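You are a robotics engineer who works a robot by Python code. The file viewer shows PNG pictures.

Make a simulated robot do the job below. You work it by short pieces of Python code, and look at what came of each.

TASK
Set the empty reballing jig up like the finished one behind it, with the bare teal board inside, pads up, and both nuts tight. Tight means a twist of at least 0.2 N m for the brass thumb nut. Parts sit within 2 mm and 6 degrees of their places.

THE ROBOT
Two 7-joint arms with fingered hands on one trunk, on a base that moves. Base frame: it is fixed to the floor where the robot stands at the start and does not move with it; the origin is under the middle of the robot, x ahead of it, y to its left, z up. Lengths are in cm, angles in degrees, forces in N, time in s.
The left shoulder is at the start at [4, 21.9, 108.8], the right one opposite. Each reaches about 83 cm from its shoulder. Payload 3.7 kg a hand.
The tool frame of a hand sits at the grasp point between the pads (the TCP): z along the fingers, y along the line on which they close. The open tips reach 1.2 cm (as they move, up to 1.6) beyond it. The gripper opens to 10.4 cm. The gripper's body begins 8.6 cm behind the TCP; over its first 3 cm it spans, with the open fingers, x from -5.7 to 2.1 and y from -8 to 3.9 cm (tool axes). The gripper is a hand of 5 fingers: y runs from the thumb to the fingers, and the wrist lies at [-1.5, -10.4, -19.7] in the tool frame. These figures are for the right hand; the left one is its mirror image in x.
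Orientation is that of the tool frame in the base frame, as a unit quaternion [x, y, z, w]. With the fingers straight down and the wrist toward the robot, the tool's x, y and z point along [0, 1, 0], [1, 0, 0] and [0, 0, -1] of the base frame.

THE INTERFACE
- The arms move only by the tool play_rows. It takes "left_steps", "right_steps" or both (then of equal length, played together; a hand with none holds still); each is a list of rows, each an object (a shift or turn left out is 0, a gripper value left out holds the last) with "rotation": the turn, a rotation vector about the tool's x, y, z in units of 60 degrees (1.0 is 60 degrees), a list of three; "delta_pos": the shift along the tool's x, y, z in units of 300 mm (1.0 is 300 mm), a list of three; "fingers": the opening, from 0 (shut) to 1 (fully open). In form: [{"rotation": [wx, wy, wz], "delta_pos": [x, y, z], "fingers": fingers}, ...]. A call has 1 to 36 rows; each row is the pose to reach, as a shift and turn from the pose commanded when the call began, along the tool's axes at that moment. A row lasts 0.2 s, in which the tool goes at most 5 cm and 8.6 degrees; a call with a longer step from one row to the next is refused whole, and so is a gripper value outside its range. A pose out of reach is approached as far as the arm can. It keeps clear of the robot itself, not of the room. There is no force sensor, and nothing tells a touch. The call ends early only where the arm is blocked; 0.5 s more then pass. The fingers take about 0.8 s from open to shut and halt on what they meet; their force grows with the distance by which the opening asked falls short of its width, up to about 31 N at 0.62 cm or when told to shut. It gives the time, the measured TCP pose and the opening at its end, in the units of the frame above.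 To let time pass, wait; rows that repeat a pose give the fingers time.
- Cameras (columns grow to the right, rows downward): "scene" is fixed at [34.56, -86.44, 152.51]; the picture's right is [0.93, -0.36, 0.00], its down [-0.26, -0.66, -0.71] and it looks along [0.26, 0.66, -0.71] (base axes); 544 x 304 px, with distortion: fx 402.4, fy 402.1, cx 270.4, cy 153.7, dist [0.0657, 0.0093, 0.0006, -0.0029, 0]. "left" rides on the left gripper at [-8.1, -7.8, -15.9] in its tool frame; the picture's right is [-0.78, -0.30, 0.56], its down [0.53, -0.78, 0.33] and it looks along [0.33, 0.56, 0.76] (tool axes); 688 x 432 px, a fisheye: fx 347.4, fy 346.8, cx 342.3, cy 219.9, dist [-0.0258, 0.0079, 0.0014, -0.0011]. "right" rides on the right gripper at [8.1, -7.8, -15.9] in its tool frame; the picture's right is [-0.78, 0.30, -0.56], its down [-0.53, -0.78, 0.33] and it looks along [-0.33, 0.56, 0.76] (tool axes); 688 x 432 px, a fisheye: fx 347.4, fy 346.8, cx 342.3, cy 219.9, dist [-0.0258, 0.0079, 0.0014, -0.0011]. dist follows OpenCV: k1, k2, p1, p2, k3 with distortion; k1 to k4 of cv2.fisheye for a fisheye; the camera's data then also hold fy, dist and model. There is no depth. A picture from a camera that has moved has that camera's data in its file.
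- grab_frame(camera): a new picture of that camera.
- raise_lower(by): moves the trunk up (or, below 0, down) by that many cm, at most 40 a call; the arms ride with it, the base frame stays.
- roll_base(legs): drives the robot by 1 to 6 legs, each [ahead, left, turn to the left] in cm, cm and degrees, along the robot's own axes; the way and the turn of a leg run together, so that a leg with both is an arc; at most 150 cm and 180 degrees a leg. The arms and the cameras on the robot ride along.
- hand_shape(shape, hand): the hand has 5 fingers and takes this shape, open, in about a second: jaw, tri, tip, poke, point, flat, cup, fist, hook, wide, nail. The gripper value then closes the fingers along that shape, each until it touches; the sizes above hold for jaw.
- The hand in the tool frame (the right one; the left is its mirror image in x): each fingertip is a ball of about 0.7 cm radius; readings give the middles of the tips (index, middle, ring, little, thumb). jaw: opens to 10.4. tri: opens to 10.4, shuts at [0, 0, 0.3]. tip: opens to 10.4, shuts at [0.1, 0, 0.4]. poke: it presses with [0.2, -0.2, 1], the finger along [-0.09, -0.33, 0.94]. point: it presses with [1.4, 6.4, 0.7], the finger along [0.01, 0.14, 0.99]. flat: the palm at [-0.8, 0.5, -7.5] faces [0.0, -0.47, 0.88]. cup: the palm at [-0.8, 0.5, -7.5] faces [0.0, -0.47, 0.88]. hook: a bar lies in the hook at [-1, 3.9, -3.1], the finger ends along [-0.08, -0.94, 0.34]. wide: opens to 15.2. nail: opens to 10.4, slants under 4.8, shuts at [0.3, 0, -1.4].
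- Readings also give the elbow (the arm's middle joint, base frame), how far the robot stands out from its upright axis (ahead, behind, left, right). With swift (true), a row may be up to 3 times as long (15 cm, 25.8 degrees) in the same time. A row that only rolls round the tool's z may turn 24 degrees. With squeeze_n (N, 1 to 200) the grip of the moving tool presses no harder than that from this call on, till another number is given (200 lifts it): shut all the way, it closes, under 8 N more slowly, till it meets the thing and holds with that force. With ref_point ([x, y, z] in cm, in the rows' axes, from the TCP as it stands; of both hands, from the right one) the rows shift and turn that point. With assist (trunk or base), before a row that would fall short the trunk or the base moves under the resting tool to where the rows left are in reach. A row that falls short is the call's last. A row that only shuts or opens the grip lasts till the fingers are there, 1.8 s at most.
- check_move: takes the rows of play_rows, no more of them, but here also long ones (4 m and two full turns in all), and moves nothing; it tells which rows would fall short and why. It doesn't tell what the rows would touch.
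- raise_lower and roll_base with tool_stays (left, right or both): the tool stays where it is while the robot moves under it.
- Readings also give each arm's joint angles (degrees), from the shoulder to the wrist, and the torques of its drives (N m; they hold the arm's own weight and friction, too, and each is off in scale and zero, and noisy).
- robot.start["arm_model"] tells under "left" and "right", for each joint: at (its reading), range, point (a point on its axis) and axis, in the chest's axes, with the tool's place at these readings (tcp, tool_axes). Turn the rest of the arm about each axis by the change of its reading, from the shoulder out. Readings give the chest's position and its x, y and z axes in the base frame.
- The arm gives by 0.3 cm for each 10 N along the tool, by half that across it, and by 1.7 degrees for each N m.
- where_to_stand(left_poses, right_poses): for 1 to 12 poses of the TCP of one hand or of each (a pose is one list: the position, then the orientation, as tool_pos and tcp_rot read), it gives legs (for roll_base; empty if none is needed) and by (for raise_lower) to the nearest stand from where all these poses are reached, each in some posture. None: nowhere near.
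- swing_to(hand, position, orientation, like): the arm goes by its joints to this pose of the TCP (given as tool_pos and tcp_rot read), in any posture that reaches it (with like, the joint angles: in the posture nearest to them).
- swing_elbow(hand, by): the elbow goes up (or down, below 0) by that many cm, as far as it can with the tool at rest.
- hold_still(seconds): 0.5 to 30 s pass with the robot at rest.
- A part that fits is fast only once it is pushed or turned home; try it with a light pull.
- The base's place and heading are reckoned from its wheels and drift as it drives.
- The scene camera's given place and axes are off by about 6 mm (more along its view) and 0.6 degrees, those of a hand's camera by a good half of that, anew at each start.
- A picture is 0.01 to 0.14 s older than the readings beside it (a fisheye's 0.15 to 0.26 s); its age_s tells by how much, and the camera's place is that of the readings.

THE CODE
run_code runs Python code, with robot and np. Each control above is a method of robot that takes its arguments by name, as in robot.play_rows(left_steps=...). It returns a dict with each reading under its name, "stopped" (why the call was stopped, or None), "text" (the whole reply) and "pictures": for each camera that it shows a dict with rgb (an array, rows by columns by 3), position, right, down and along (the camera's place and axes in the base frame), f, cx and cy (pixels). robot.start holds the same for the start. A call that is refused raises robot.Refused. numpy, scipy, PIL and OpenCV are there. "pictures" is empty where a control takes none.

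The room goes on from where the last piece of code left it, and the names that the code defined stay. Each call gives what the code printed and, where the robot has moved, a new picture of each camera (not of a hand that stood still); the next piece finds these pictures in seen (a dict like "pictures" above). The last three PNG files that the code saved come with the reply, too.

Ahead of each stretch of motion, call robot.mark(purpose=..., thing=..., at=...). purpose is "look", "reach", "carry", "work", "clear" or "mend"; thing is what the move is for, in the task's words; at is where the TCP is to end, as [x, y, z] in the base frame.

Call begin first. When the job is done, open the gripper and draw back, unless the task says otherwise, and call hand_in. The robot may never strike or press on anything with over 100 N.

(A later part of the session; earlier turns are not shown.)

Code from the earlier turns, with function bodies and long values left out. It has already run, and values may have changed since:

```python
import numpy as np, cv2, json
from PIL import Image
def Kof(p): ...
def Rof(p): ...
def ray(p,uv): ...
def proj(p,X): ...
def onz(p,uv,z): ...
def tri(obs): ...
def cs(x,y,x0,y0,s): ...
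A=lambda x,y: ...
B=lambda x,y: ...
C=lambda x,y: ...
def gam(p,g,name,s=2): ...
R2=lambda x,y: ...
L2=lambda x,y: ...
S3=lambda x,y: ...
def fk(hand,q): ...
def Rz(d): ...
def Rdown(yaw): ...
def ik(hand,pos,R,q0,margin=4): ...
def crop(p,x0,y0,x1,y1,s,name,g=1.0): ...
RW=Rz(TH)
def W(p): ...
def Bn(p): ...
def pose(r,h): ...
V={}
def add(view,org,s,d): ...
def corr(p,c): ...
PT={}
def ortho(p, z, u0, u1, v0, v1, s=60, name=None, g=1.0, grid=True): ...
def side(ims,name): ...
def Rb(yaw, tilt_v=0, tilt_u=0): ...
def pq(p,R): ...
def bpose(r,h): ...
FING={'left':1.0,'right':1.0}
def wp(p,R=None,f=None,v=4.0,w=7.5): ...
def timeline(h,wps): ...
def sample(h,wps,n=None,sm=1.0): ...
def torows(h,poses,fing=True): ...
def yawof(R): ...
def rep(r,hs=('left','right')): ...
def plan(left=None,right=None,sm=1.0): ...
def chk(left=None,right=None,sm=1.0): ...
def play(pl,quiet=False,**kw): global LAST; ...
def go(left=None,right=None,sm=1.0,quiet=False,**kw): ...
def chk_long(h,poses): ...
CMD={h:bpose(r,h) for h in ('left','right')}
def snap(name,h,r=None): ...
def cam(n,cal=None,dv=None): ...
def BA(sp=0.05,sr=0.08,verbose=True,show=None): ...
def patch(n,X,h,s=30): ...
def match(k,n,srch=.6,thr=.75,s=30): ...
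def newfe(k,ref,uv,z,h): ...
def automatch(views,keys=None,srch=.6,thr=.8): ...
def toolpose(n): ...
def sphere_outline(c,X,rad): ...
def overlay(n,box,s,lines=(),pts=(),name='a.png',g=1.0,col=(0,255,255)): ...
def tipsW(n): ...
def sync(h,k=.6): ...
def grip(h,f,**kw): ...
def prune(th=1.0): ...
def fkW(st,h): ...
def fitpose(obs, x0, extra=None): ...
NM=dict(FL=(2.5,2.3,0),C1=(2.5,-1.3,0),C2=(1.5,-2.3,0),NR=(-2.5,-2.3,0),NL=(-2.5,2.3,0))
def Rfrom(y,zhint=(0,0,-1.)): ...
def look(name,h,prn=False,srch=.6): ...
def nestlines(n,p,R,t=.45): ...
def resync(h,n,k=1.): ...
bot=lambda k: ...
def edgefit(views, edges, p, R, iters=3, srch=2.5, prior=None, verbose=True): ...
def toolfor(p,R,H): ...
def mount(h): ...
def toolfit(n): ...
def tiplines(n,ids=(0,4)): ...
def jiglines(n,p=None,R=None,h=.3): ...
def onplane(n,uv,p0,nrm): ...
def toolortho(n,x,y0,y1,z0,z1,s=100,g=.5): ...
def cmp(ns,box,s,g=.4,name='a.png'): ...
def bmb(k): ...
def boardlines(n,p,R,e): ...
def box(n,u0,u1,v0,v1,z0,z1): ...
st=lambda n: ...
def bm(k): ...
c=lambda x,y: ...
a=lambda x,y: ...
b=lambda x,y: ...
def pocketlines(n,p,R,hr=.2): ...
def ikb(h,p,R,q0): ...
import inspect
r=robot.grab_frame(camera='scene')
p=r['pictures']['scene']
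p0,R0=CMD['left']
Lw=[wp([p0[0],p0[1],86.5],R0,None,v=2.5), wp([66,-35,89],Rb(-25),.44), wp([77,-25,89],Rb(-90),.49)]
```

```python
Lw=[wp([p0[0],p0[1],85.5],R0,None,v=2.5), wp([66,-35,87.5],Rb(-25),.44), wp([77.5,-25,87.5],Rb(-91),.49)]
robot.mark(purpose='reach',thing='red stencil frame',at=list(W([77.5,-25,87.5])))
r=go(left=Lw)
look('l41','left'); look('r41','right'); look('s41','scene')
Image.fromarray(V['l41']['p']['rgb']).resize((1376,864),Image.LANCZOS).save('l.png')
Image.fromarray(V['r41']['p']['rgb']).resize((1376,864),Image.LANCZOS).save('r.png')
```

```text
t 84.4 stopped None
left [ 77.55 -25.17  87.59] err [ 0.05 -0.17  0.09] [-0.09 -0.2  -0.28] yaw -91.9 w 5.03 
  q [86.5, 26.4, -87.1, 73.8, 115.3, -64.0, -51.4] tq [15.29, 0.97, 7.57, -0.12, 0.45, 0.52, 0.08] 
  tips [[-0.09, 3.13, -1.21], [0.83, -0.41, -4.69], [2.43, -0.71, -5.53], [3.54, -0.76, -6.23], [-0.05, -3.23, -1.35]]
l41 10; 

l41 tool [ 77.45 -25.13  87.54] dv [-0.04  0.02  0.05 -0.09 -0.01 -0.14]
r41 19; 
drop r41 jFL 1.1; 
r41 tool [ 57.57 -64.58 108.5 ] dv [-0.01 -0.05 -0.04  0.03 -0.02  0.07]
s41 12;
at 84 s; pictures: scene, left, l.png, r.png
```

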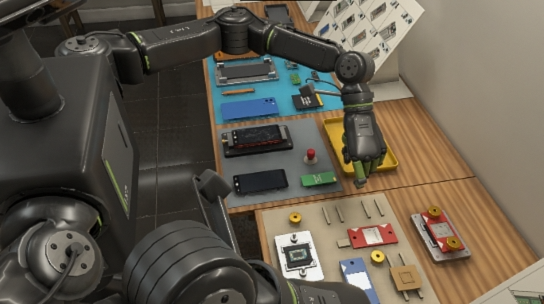

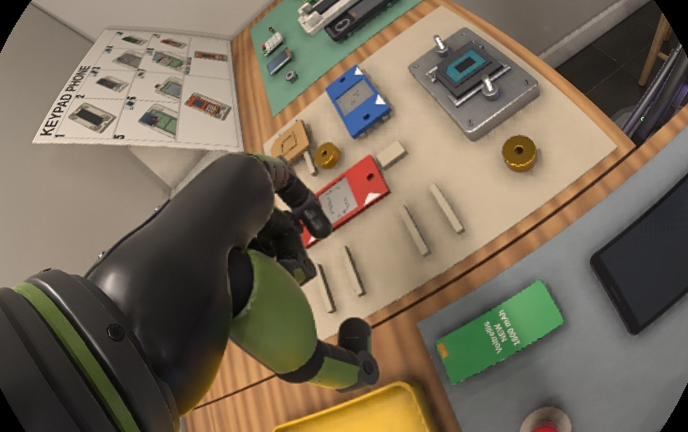

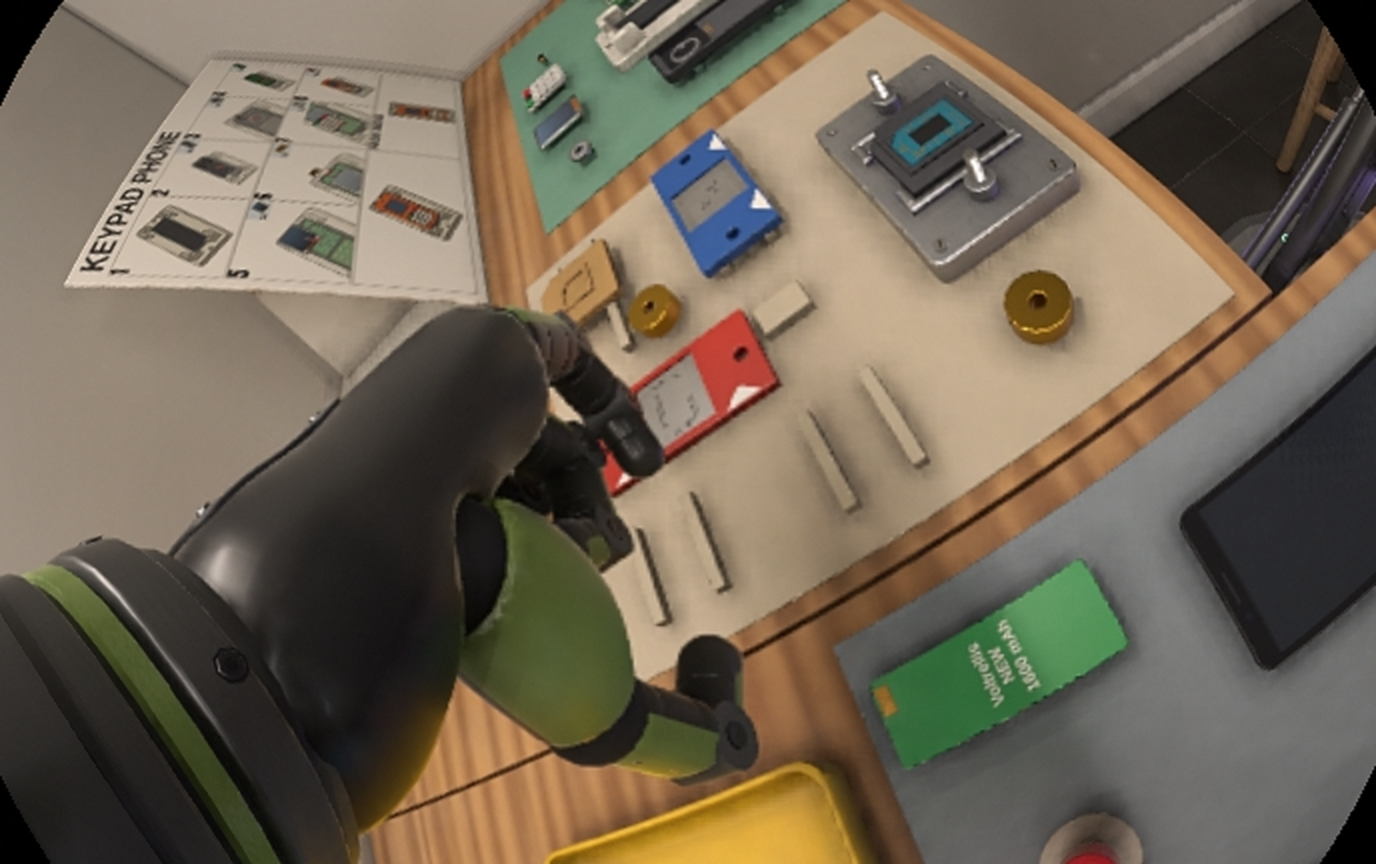

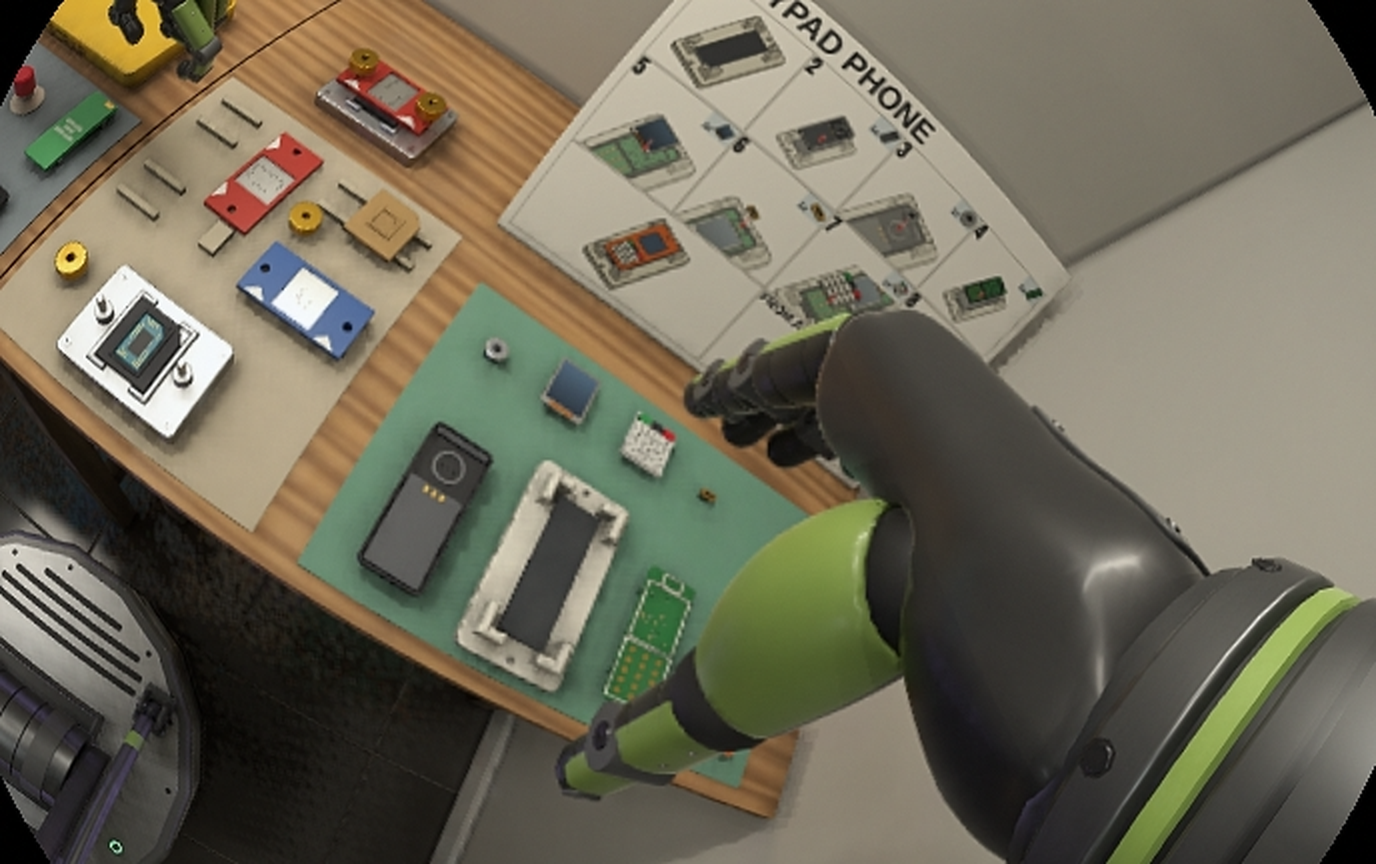

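```python
crop(V['l41']['p'],400,20,550,150,8,'a.png',g=.7)
crop(V['l41']['p'],285,120,425,260,8,'b.png',g=.8)
crop(V['r41']['p'],20,120,125,225,9,'c.png',g=.8)
```

```text
at 84 s; pictures: a.png, b.png, c.png
```

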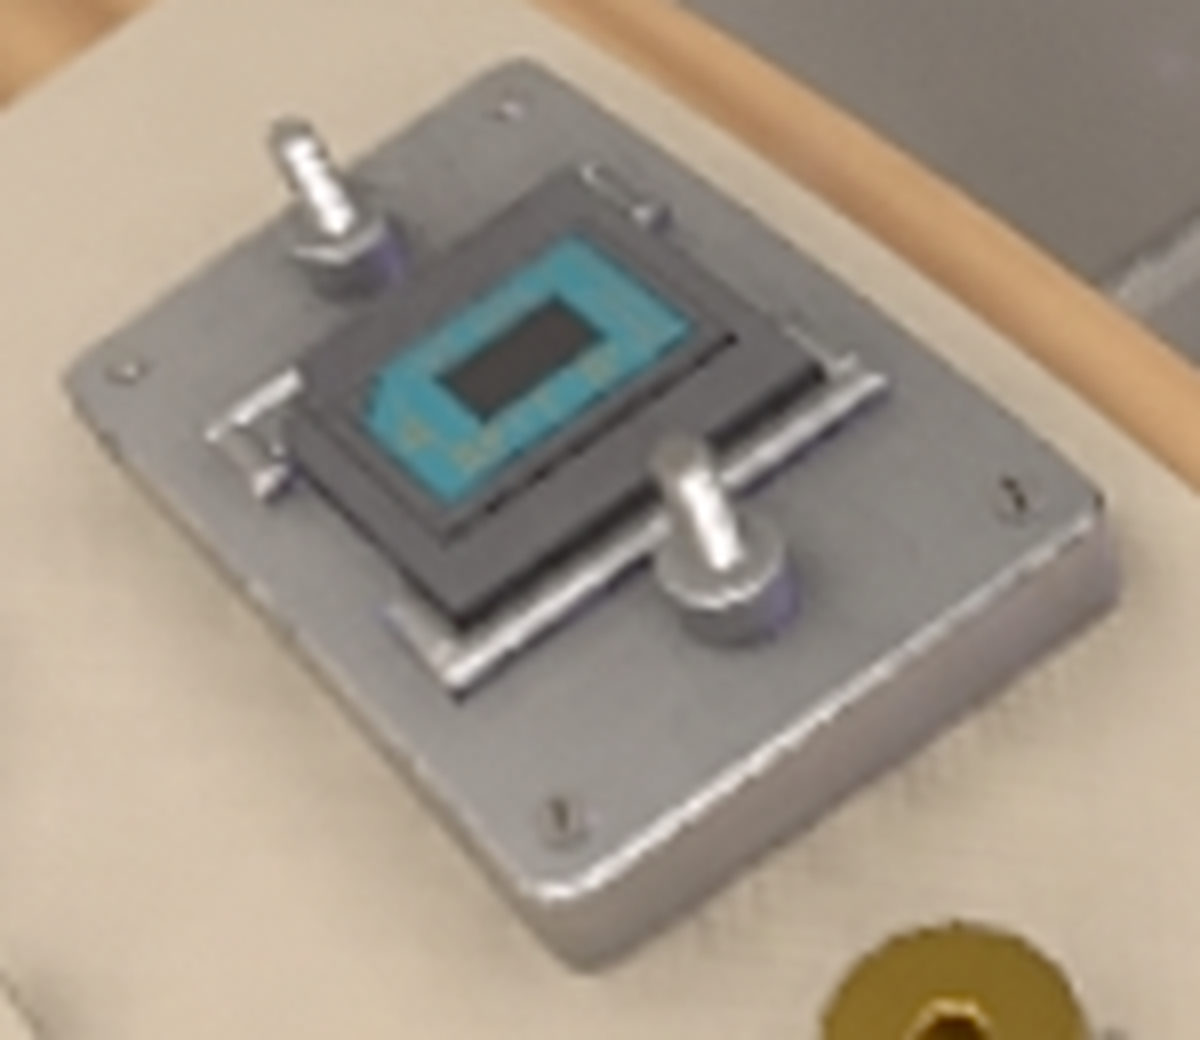

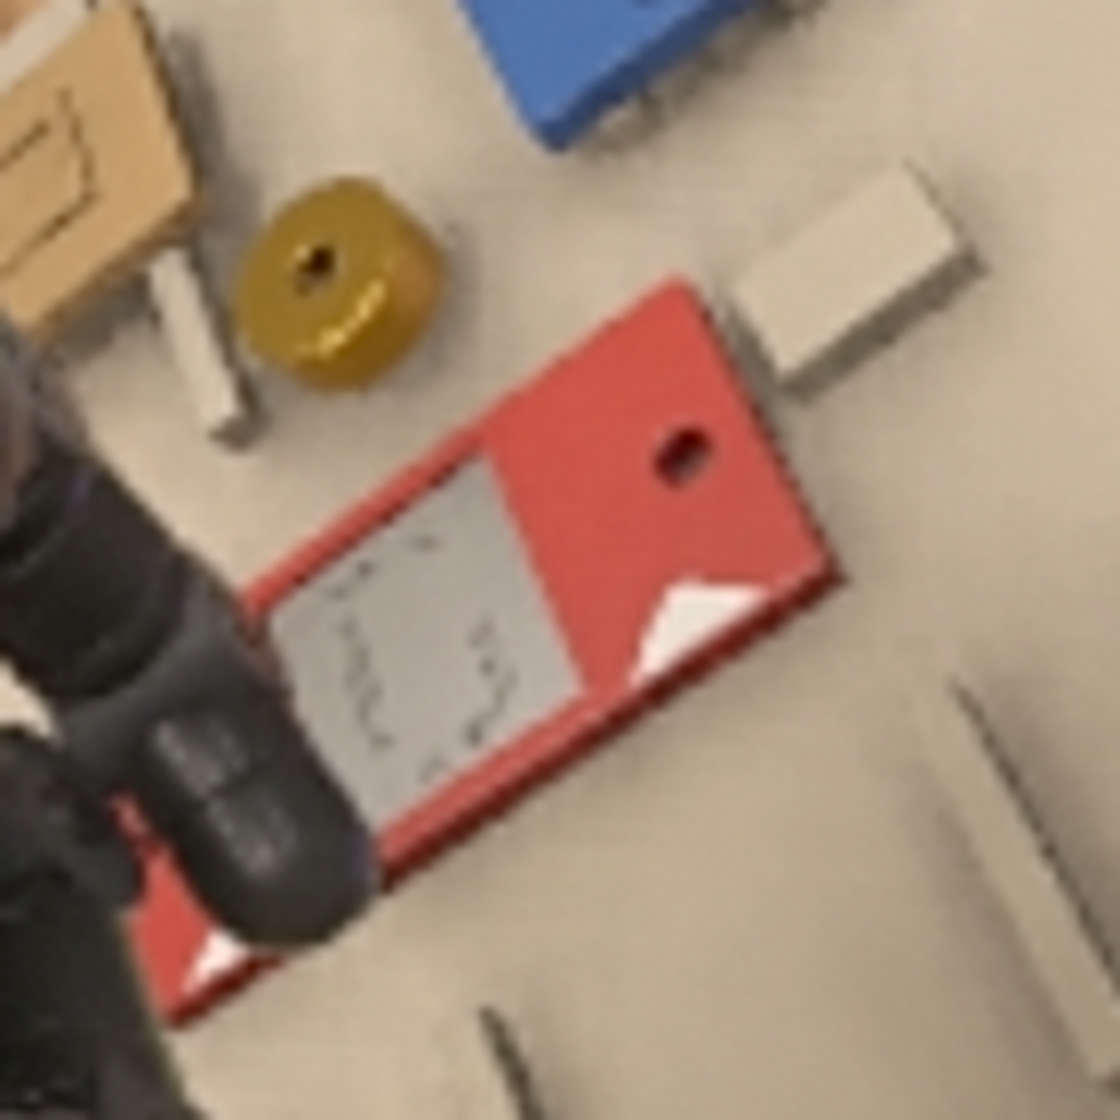

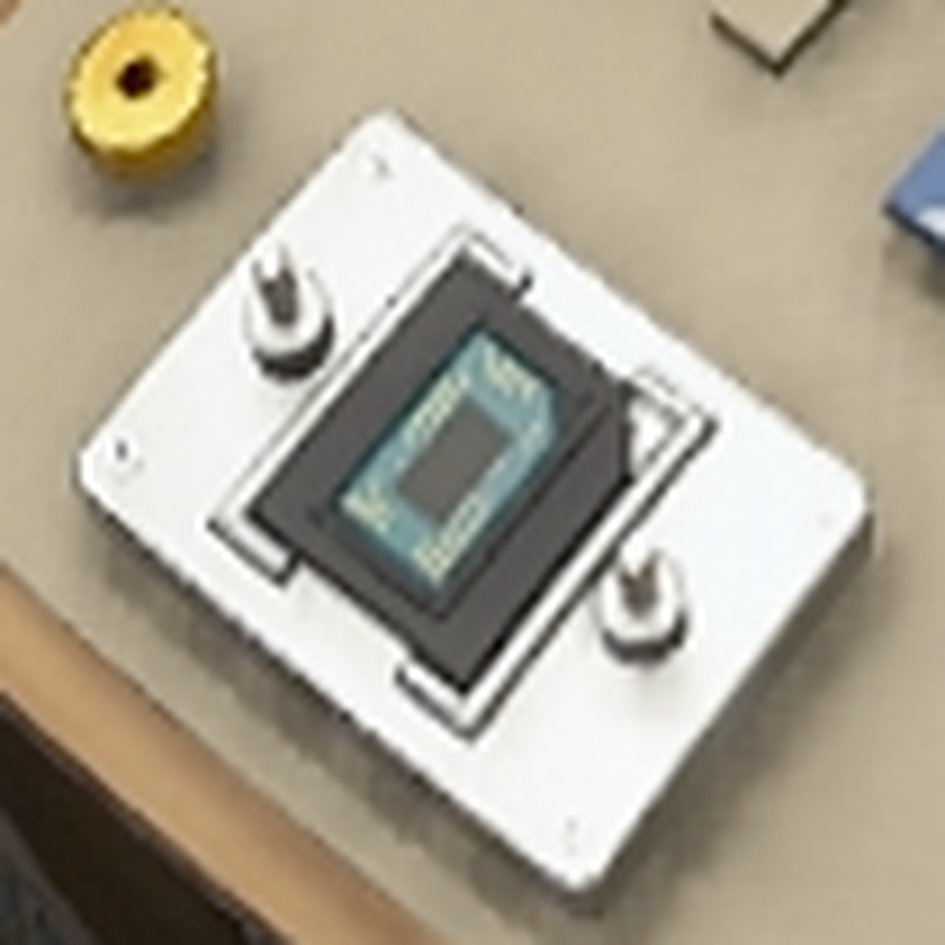

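```python
A={'FL':(452,505),'NL':(695,325),'NR':(575,235),'C2':(383,362),'C1':(365,420)}
C={'FL':(482,330),'NL':(335,500),'NR':(437,587),'C2':(556,440),'C1':(553,390)}
for k in A:
    X,e=tri([(cam('l41'),np.array(cs(*A[k],400,20,8))),(cam('r41'),np.array(cs(*C[k],20,120,9)))]); print(k,Bn(X),e)
# finished jig close look
crop(V['r41']['p'],150,15,235,90,12,'a.png',g=.8)
im=ortho(cam('l41'),80.78,70,85,-44,-31,s=70,name='b.png')
```

```text
FL [ 64.41 -37.49  82.3 ] [array([-0.6,  0.1]), array([-0.3,  0.2])]
NL [ 61.   -37.43  82.43] [array([-0.8,  0.2]), array([-0.4,  0.3])]
NR [ 60.98 -39.65  82.42] [array([-0.3,  0.1]), array([-0.2,  0.1])]
C2 [ 63.74 -39.72  82.48] [array([-0.4,  0.1]), array([-0.2,  0.2])]
C1 [ 64.35 -39.15  82.44] [array([ 0., -0.]), array([ 0., -0.])]
at 84 s; pictures: a.png, b.png
```

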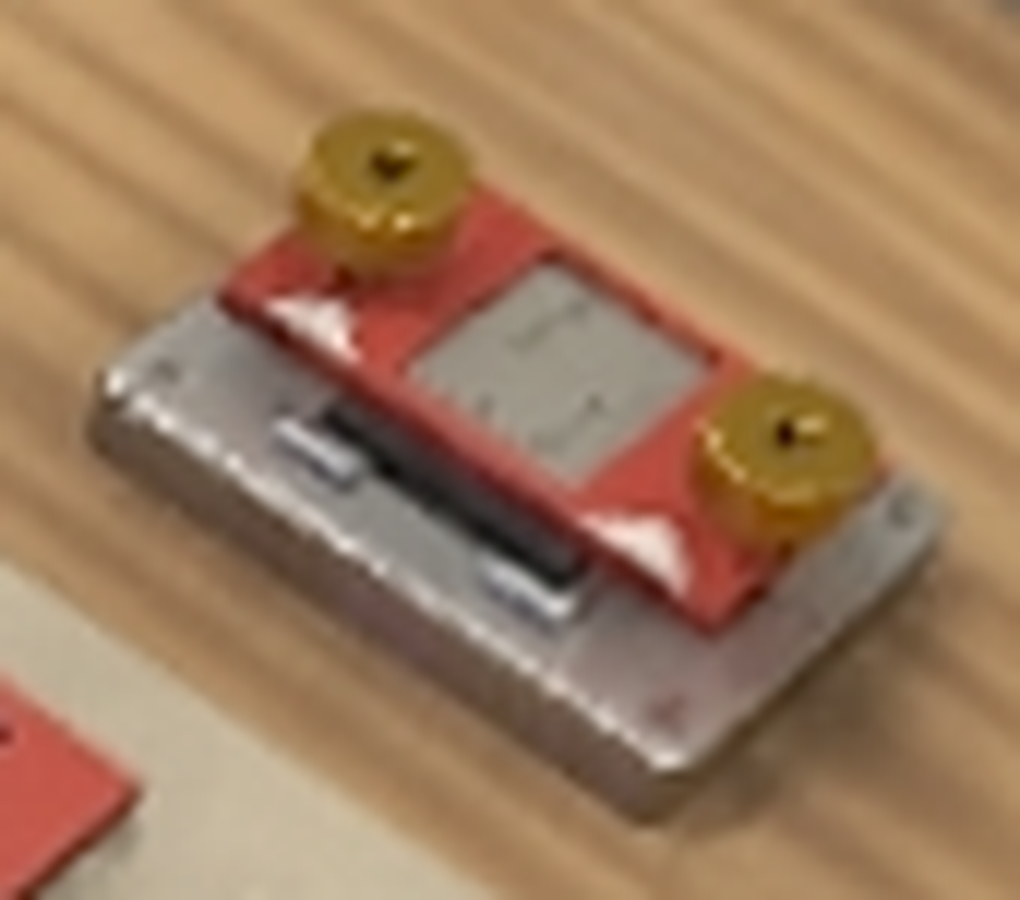

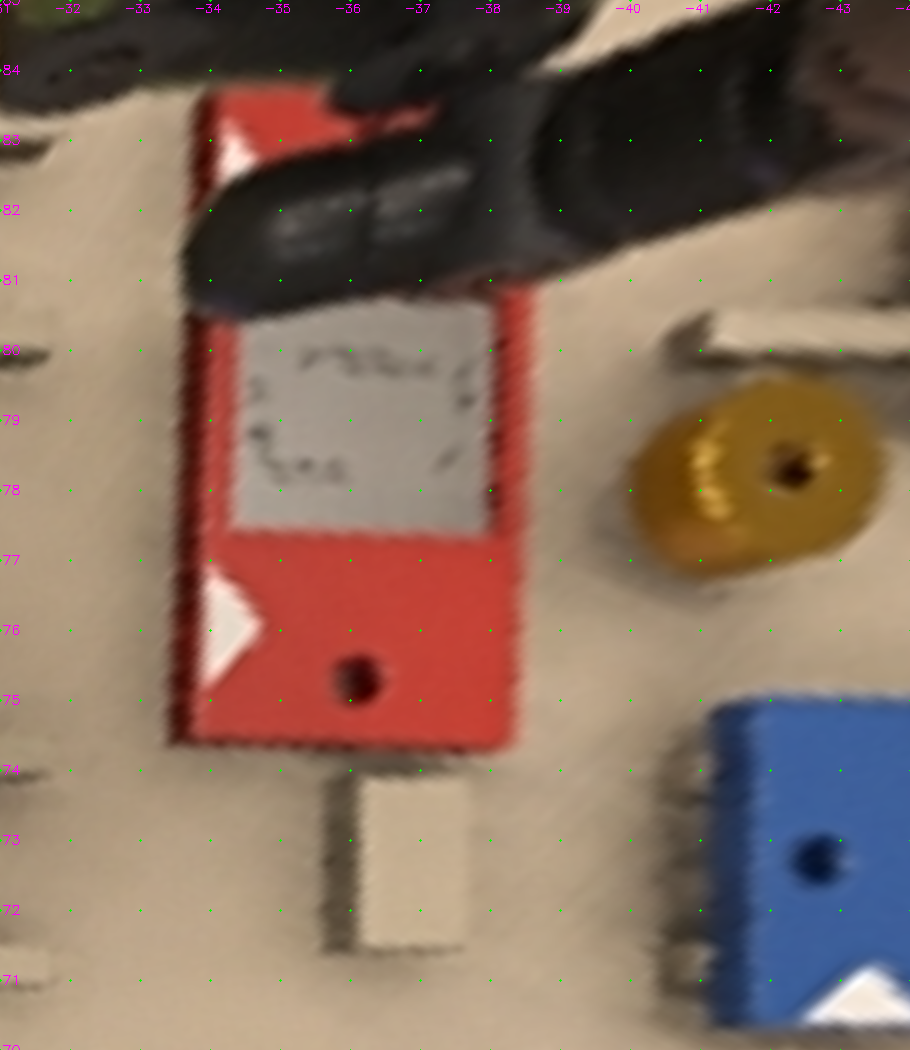

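```python
ims=[]
for n in ('l40','l41'):
    ims.append(ortho(cam(n),82.2,59.5,66,-41.5,-35.5,s=110,g=.55))
side(ims,'a.png')
crop(V['l40']['p'],305,220,425,330,10,'b.png',g=.55)
```

```text
at 84 s; pictures: a.png, b.png
```

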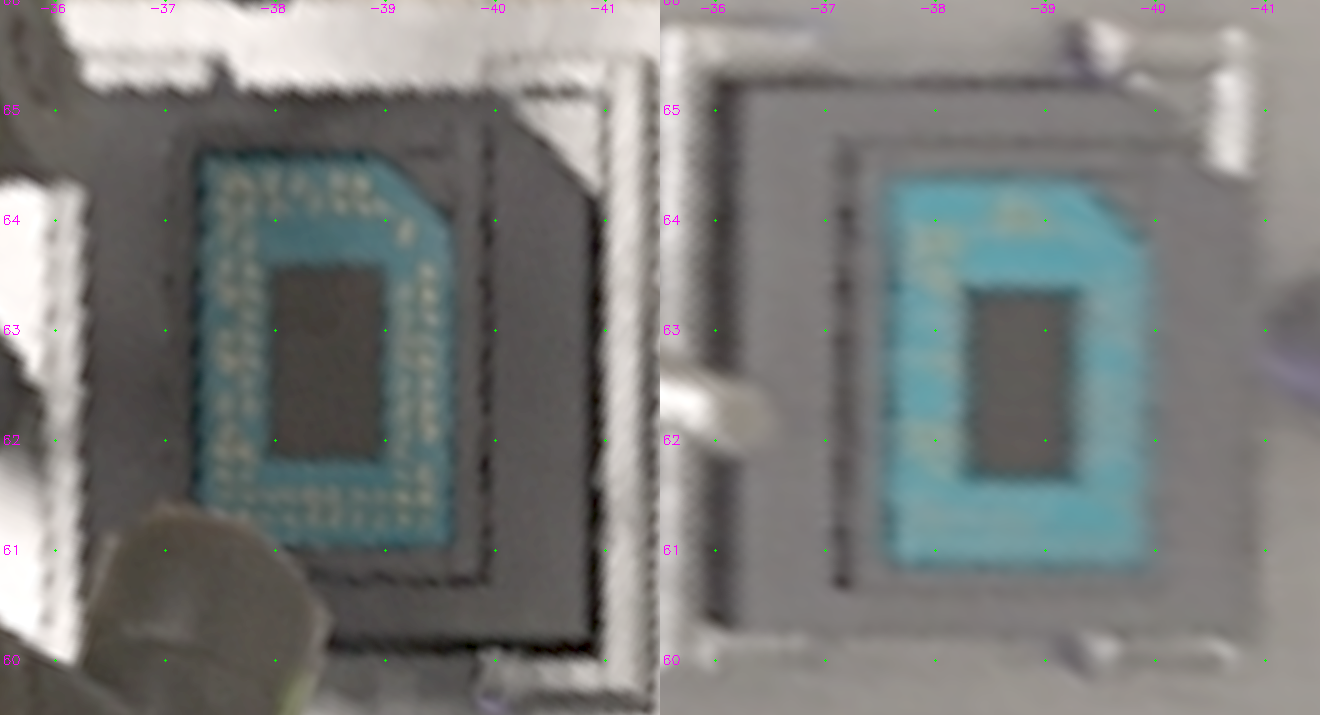

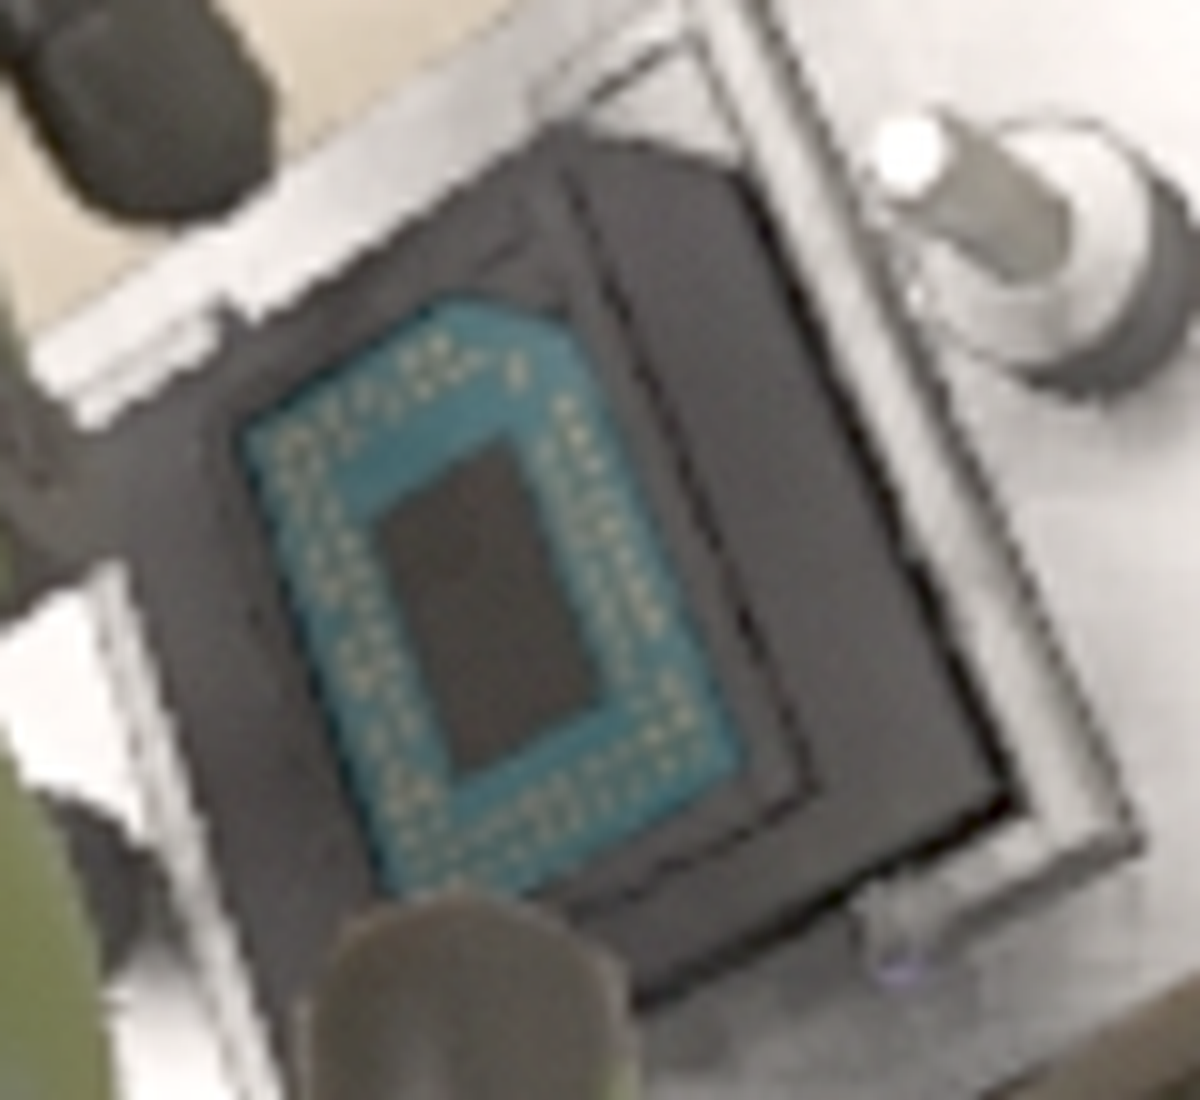

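```python
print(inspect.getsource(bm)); print(NM); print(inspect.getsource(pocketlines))
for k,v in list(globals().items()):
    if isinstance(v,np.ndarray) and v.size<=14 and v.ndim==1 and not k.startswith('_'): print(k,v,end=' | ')
print()
for n in V:
    if V[n]['hand']=='left' and V[n]['grp']==2: print(n,toolfit(n)[0].round(1),round(yawof(toolfit(n)[1])),V[n]['st']['left_width'],end=' | ')
```

```text
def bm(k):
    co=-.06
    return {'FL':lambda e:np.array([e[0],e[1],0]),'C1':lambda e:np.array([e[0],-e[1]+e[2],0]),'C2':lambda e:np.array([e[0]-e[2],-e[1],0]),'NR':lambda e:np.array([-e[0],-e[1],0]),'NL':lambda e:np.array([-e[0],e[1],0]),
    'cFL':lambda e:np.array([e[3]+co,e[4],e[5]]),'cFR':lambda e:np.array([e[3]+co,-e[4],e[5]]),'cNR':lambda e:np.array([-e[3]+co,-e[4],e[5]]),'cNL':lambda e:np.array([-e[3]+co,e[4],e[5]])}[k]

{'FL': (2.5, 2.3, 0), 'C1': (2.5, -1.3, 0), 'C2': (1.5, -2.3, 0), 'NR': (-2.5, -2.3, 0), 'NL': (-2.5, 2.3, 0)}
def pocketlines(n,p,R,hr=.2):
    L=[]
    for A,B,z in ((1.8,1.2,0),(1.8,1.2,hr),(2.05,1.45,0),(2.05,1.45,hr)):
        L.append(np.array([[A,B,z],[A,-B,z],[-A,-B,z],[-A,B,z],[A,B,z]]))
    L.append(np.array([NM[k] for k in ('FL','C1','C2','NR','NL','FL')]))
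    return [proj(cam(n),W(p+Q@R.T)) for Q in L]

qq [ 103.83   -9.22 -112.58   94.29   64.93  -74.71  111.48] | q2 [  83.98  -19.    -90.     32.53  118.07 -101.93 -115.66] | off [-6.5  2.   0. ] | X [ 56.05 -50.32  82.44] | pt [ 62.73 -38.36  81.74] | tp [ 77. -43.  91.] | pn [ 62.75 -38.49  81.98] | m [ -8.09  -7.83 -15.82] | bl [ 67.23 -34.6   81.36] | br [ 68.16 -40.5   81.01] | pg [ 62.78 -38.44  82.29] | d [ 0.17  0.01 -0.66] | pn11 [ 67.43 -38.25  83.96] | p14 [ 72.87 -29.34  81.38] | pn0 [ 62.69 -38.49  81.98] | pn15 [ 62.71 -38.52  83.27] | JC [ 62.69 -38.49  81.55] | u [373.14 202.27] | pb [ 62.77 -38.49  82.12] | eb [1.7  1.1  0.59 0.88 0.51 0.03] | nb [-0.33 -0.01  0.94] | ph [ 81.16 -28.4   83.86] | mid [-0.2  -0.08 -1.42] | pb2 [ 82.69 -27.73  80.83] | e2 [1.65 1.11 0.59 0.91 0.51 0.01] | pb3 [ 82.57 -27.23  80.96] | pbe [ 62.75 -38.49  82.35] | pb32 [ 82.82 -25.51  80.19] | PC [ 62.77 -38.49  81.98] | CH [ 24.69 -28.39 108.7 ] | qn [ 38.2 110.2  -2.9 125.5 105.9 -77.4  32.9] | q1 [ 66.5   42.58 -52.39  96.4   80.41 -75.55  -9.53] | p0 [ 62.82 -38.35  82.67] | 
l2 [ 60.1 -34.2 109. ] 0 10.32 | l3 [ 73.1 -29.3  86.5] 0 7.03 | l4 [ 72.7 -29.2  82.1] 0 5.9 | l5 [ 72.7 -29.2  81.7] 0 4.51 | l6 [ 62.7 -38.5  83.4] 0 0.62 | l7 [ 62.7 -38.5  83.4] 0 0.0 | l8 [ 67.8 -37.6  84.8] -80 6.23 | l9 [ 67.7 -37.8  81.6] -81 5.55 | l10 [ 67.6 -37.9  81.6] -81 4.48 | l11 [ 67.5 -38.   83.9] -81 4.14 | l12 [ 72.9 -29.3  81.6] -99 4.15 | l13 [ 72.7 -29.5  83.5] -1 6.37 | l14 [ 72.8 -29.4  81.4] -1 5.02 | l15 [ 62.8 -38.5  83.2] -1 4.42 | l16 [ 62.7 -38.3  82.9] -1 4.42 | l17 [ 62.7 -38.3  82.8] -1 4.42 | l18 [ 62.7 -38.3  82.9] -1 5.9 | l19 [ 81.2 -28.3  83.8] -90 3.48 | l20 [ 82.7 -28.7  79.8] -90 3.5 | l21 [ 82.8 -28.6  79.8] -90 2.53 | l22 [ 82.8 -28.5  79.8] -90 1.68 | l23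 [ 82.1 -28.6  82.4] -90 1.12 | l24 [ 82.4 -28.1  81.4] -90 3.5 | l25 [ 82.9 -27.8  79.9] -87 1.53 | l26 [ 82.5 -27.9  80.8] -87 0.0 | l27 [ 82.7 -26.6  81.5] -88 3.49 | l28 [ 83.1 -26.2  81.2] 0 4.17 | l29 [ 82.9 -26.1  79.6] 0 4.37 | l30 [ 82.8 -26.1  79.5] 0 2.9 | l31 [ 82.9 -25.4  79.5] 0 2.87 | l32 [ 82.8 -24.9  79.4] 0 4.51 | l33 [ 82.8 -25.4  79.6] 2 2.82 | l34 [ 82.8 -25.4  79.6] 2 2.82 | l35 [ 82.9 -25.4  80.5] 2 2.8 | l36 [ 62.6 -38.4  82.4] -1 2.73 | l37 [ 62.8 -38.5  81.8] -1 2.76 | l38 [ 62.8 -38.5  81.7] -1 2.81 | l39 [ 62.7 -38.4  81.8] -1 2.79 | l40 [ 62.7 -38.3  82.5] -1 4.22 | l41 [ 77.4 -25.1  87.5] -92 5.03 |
at 84 s; pictures: none, as the robot has not moved
```

```python
ims=[ortho(cam(n),82.2,59.5,66,-41.5,-35.5,s=80,g=.5) for n in ('l18','l19','l24')]
ims2=[ortho(cam(n),82.2,59.5,66,-41.5,-35.5,s=80,g=.5) for n in ('l40','l41','r41')]
Image.fromarray(np.vstack([np.hstack(ims),np.hstack(ims2)])).save('a.png')
for n in ('l18','l19','l24','l40','l41','r41','s41'): print(n,Bn(cam(n)['position']))
```

```text
l18 [ 54.9  -41.63 100.41]
l19 [ 68.33 -20.35  96.12]
l24 [ 69.66 -20.11  93.8 ]
l40 [ 54.3  -46.26  98.26]
l41 [ 69.67 -16.62 103.27]
r41 [ 50.01 -57.04 124.53]
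s41 [ 49.54 -78.64 151.5 ]
at 84 s; pictures: a.png
```

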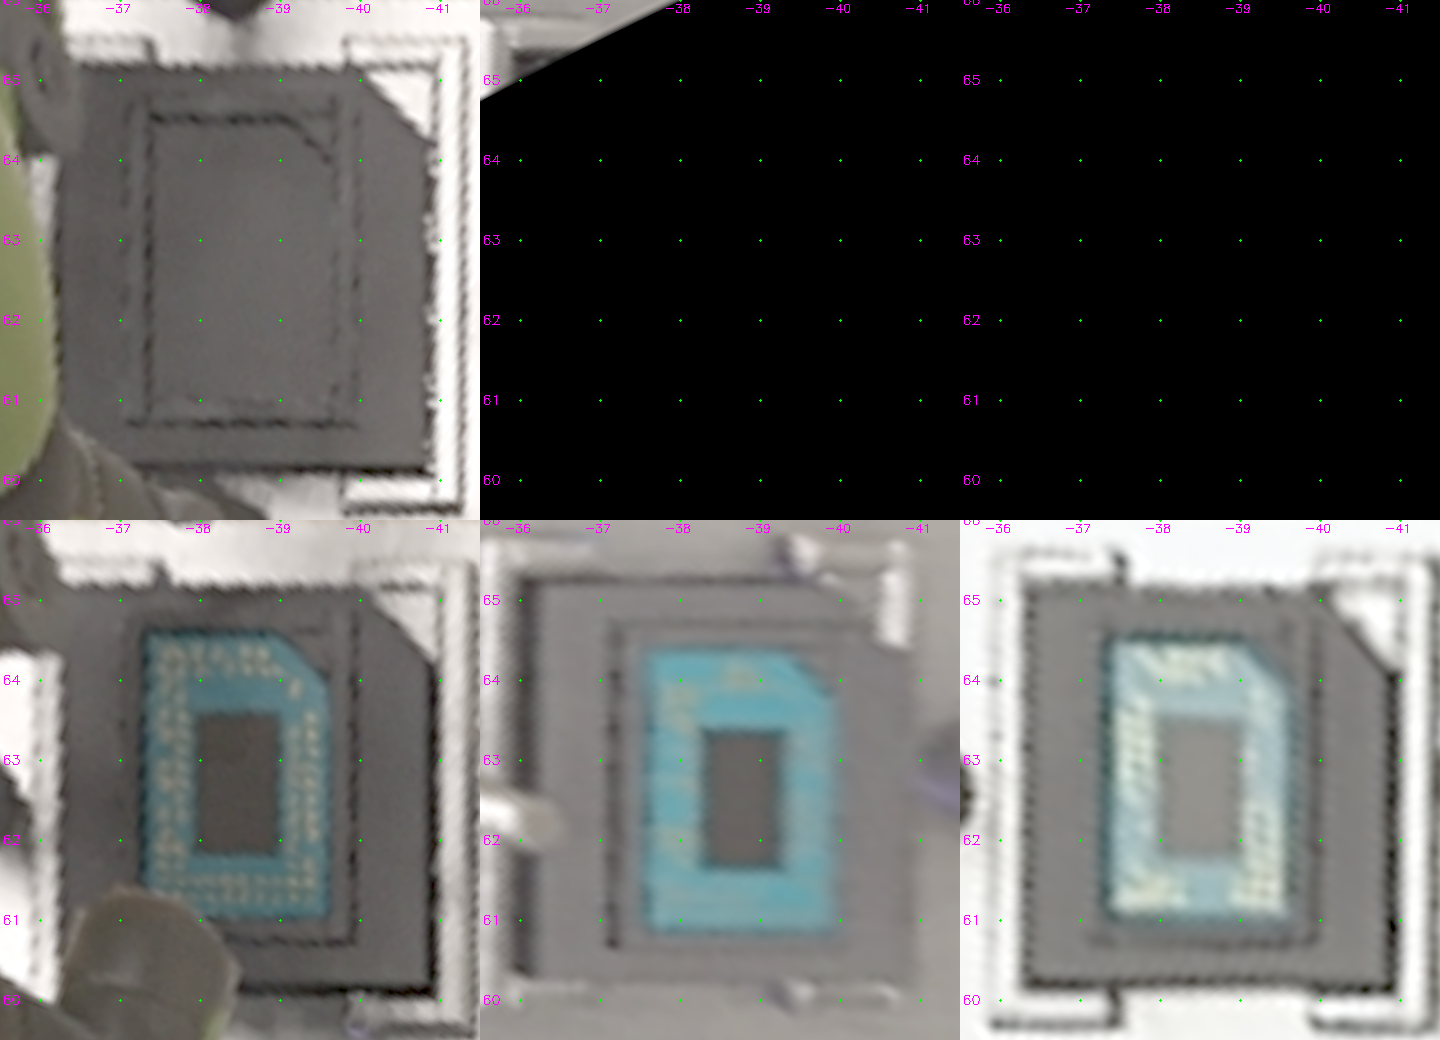

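```python
tp=np.array([77.5,-42.2,89.])
robot.mark(purpose='reach',thing='brass thumb nut',at=list(W(tp)))
r=robot.hand_shape(shape='tri',hand='right'); LAST=r; FING['right']=1.
print(r['right_fingertips'],r['right_width'])
q=ikb('right',tp,Rb(55),[62,40,-45,96,77,-80,-10]); print(q)
x=pq(tp,Rb(55)); print(x)
```

```text
[[0.78, 5.84, 0.33], [-0.87, 5.87, 0.46], [-2.49, -0.54, -5.22], [-3.67, -0.86, -5.57], [-0.06, -5.89, 0.09]] 10.22
(array([ 59.79,  39.01, -45.98,  96.04,  74.69, -76.86, -10.53]), np.float64(1.537815329373962e-05))
[np.float64(68.41474256323366), np.float64(-55.73610140659701), np.float64(89.0), np.float64(0.39259000944334593), np.float64(0.9196686260385311), np.float64(0.008497586617318066), np.float64(0.00323941157544766)]
at 85 s; pictures: scene
```

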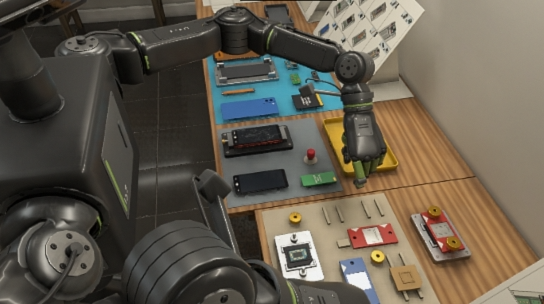

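```python
print(Rb(0).round(4)); print(RW.round(4)); print(CMD['left'][1].round(4))
```

```text
[[ 0.01  1.    0.02]
 [ 1.   -0.01  0.  ]
 [ 0.    0.02 -1.  ]]
[[ 0.98  0.18  0.  ]
 [-0.18  0.98 -0.  ]
 [-0.    0.    1.  ]]
[[ 1.   -0.03  0.  ]
 [-0.03 -1.   -0.02]
 [ 0.    0.02 -1.  ]]
at 85 s; pictures: none, as the robot has not moved
```

```python
R0=np.array([[0,1,0],[1,0,0],[0,0,-1.]])
x=[float(k) for k in pq(tp,Rb(55))]; print(x)
r=robot.swing_to(hand='right',position=x[:3],orientation=x[3:],like=[60,39,-46,96,75,-77,-10]); LAST=r
CMD['right']=(tp.copy(),Rb(55)); rep(r)
look('r42','right'); look('l42','left'); look('s42','scene')
print(toolfit('r42'))
Image.fromarray(V['l42']['p']['rgb']).resize((1376,864),Image.LANCZOS).save('l.png')
Image.fromarray(V['r42']['p']['rgb']).resize((1376,864),Image.LANCZOS).save('r.png')
```

```text
[68.41474256323366, -55.73610140659701, 89.0, 0.387515586452103, 0.9218631515885005, 0.0, 0.0]
t 88.8 stopped None
left [ 77.55 -25.12  87.61] err [ 0.05 -0.12  0.11] [ 0.02 -0.18 -0.05] yaw -91.7 w 5.03 
  q [86.8, 26.5, -87.2, 74.3, 115.1, -64.0, -50.8] tq [15.72, 0.5, 7.36, -0.38, 0.48, 0.53, 0.08] 
  tips [[-0.09, 3.13, -1.21], [0.83, -0.41, -4.69], [2.43, -0.71, -5.53], [3.54, -0.76, -6.23], [-0.05, -3.23, -1.35]]
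right [ 77.47 -42.22  89.12] err [-0.03 -0.02  0.12] [ 0.11 -0.02 -0.05] yaw 55.0 w 10.22 
  q [60.3, 38.5, -45.7, 95.9, 74.5, -78.6, -10.6] tq [14.97, 2.47, 6.32, 2.26, 0.17, 0.65, 0.0] 
  tips [[0.78, 5.84, 0.33], [-0.87, 5.87, 0.46], [-2.53, -0.74, -5.48], [-3.61, -0.82, -6.14], [-0.01, -5.93, 0.22]]
r42 13; 

r42 tool [ 77.38 -42.16  88.77] dv [-0.05 -0.06  0.07  0.03  0.   -0.08]
l42 9; 

l42 tool [ 77.47 -25.04  87.54] dv [ 0.09  0.11 -0.01 -0.06  0.04  0.02]
s42 7; 

(array([ 77.38, -42.16,  88.77]), array([[-0.82,  0.57,  0.  ],
       [ 0.57,  0.82,  0.  ],
       [ 0.  ,  0.  , -1.  ]]))
at 89 s; pictures: scene, right, l.png, r.png
```

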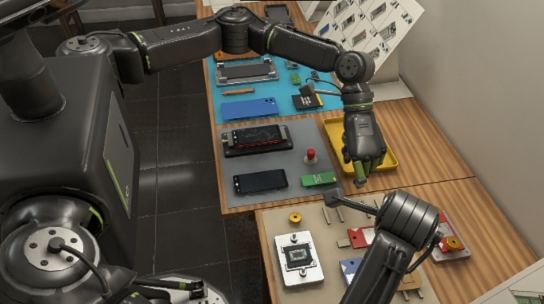

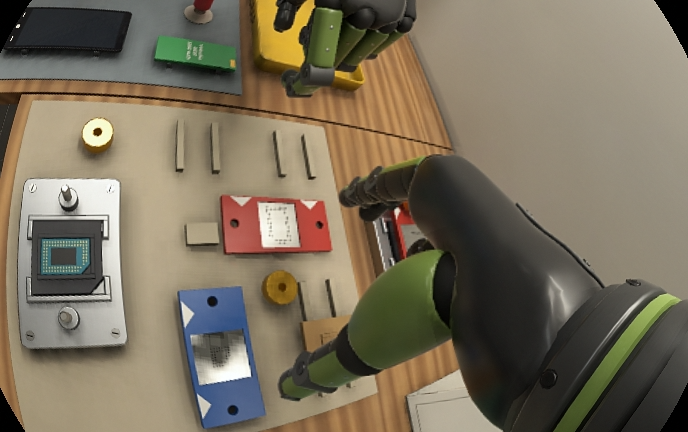

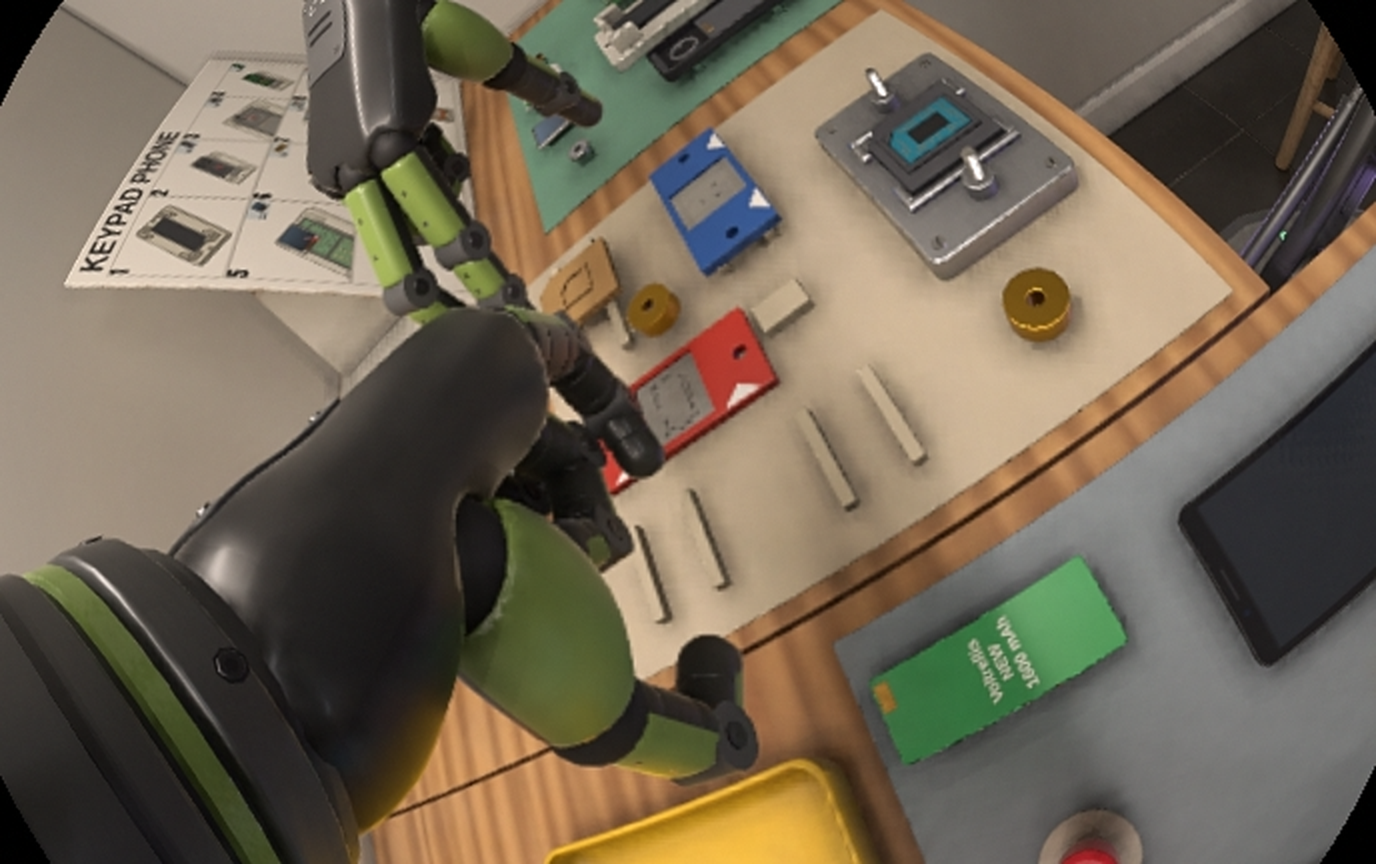

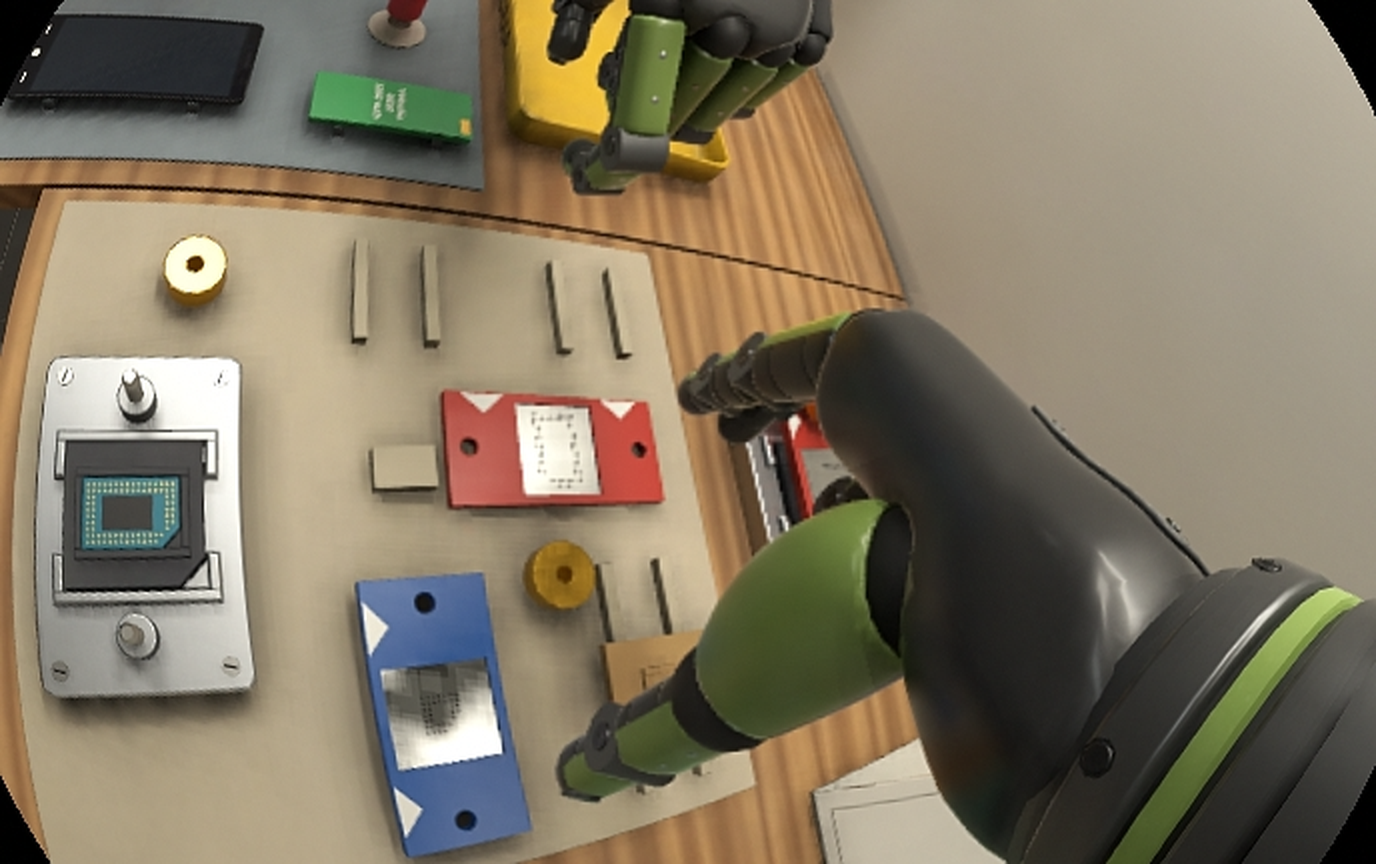

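```python
ims=[ortho(cam('r42'),80.6,76.5,81.7,-38.8,-33.6,s=130,g=1.3,grid=False),ortho(cam('r42'),82.25,60.1,65.3,-41.1,-35.9,s=130,g=.7,grid=False)]
side(ims,'a.png')
ortho(cam('r42'),81.55,73,83,-46,-37,s=100,name='b.png')
ortho(cam('r42'),82.25,58,67,-45,-32,s=90,name='c.png',g=1.3)
BA(sp=.07,verbose=True,show=['jFL','jFR','jNR','redh1','redh2','nut1','nut2','blueh1'])
```

```text
Traceback (most recent call last):
  File "code100", line 2, in <module>
    side(ims,'a.png')
    ~~~~^^^^^^^^^^^^^
  File "code9", line 3, in side
    Image.fromarray(np.hstack(ims)).save(name)
                    ~~~~~~~~~^^^^^
ValueError: all the input array dimensions except for the concatenation axis must match exactly, but along dimension 0, the array at index 0 has size 676 and the array at index 1 has size 675
at 89 s; pictures: none, as the robot has not moved
```

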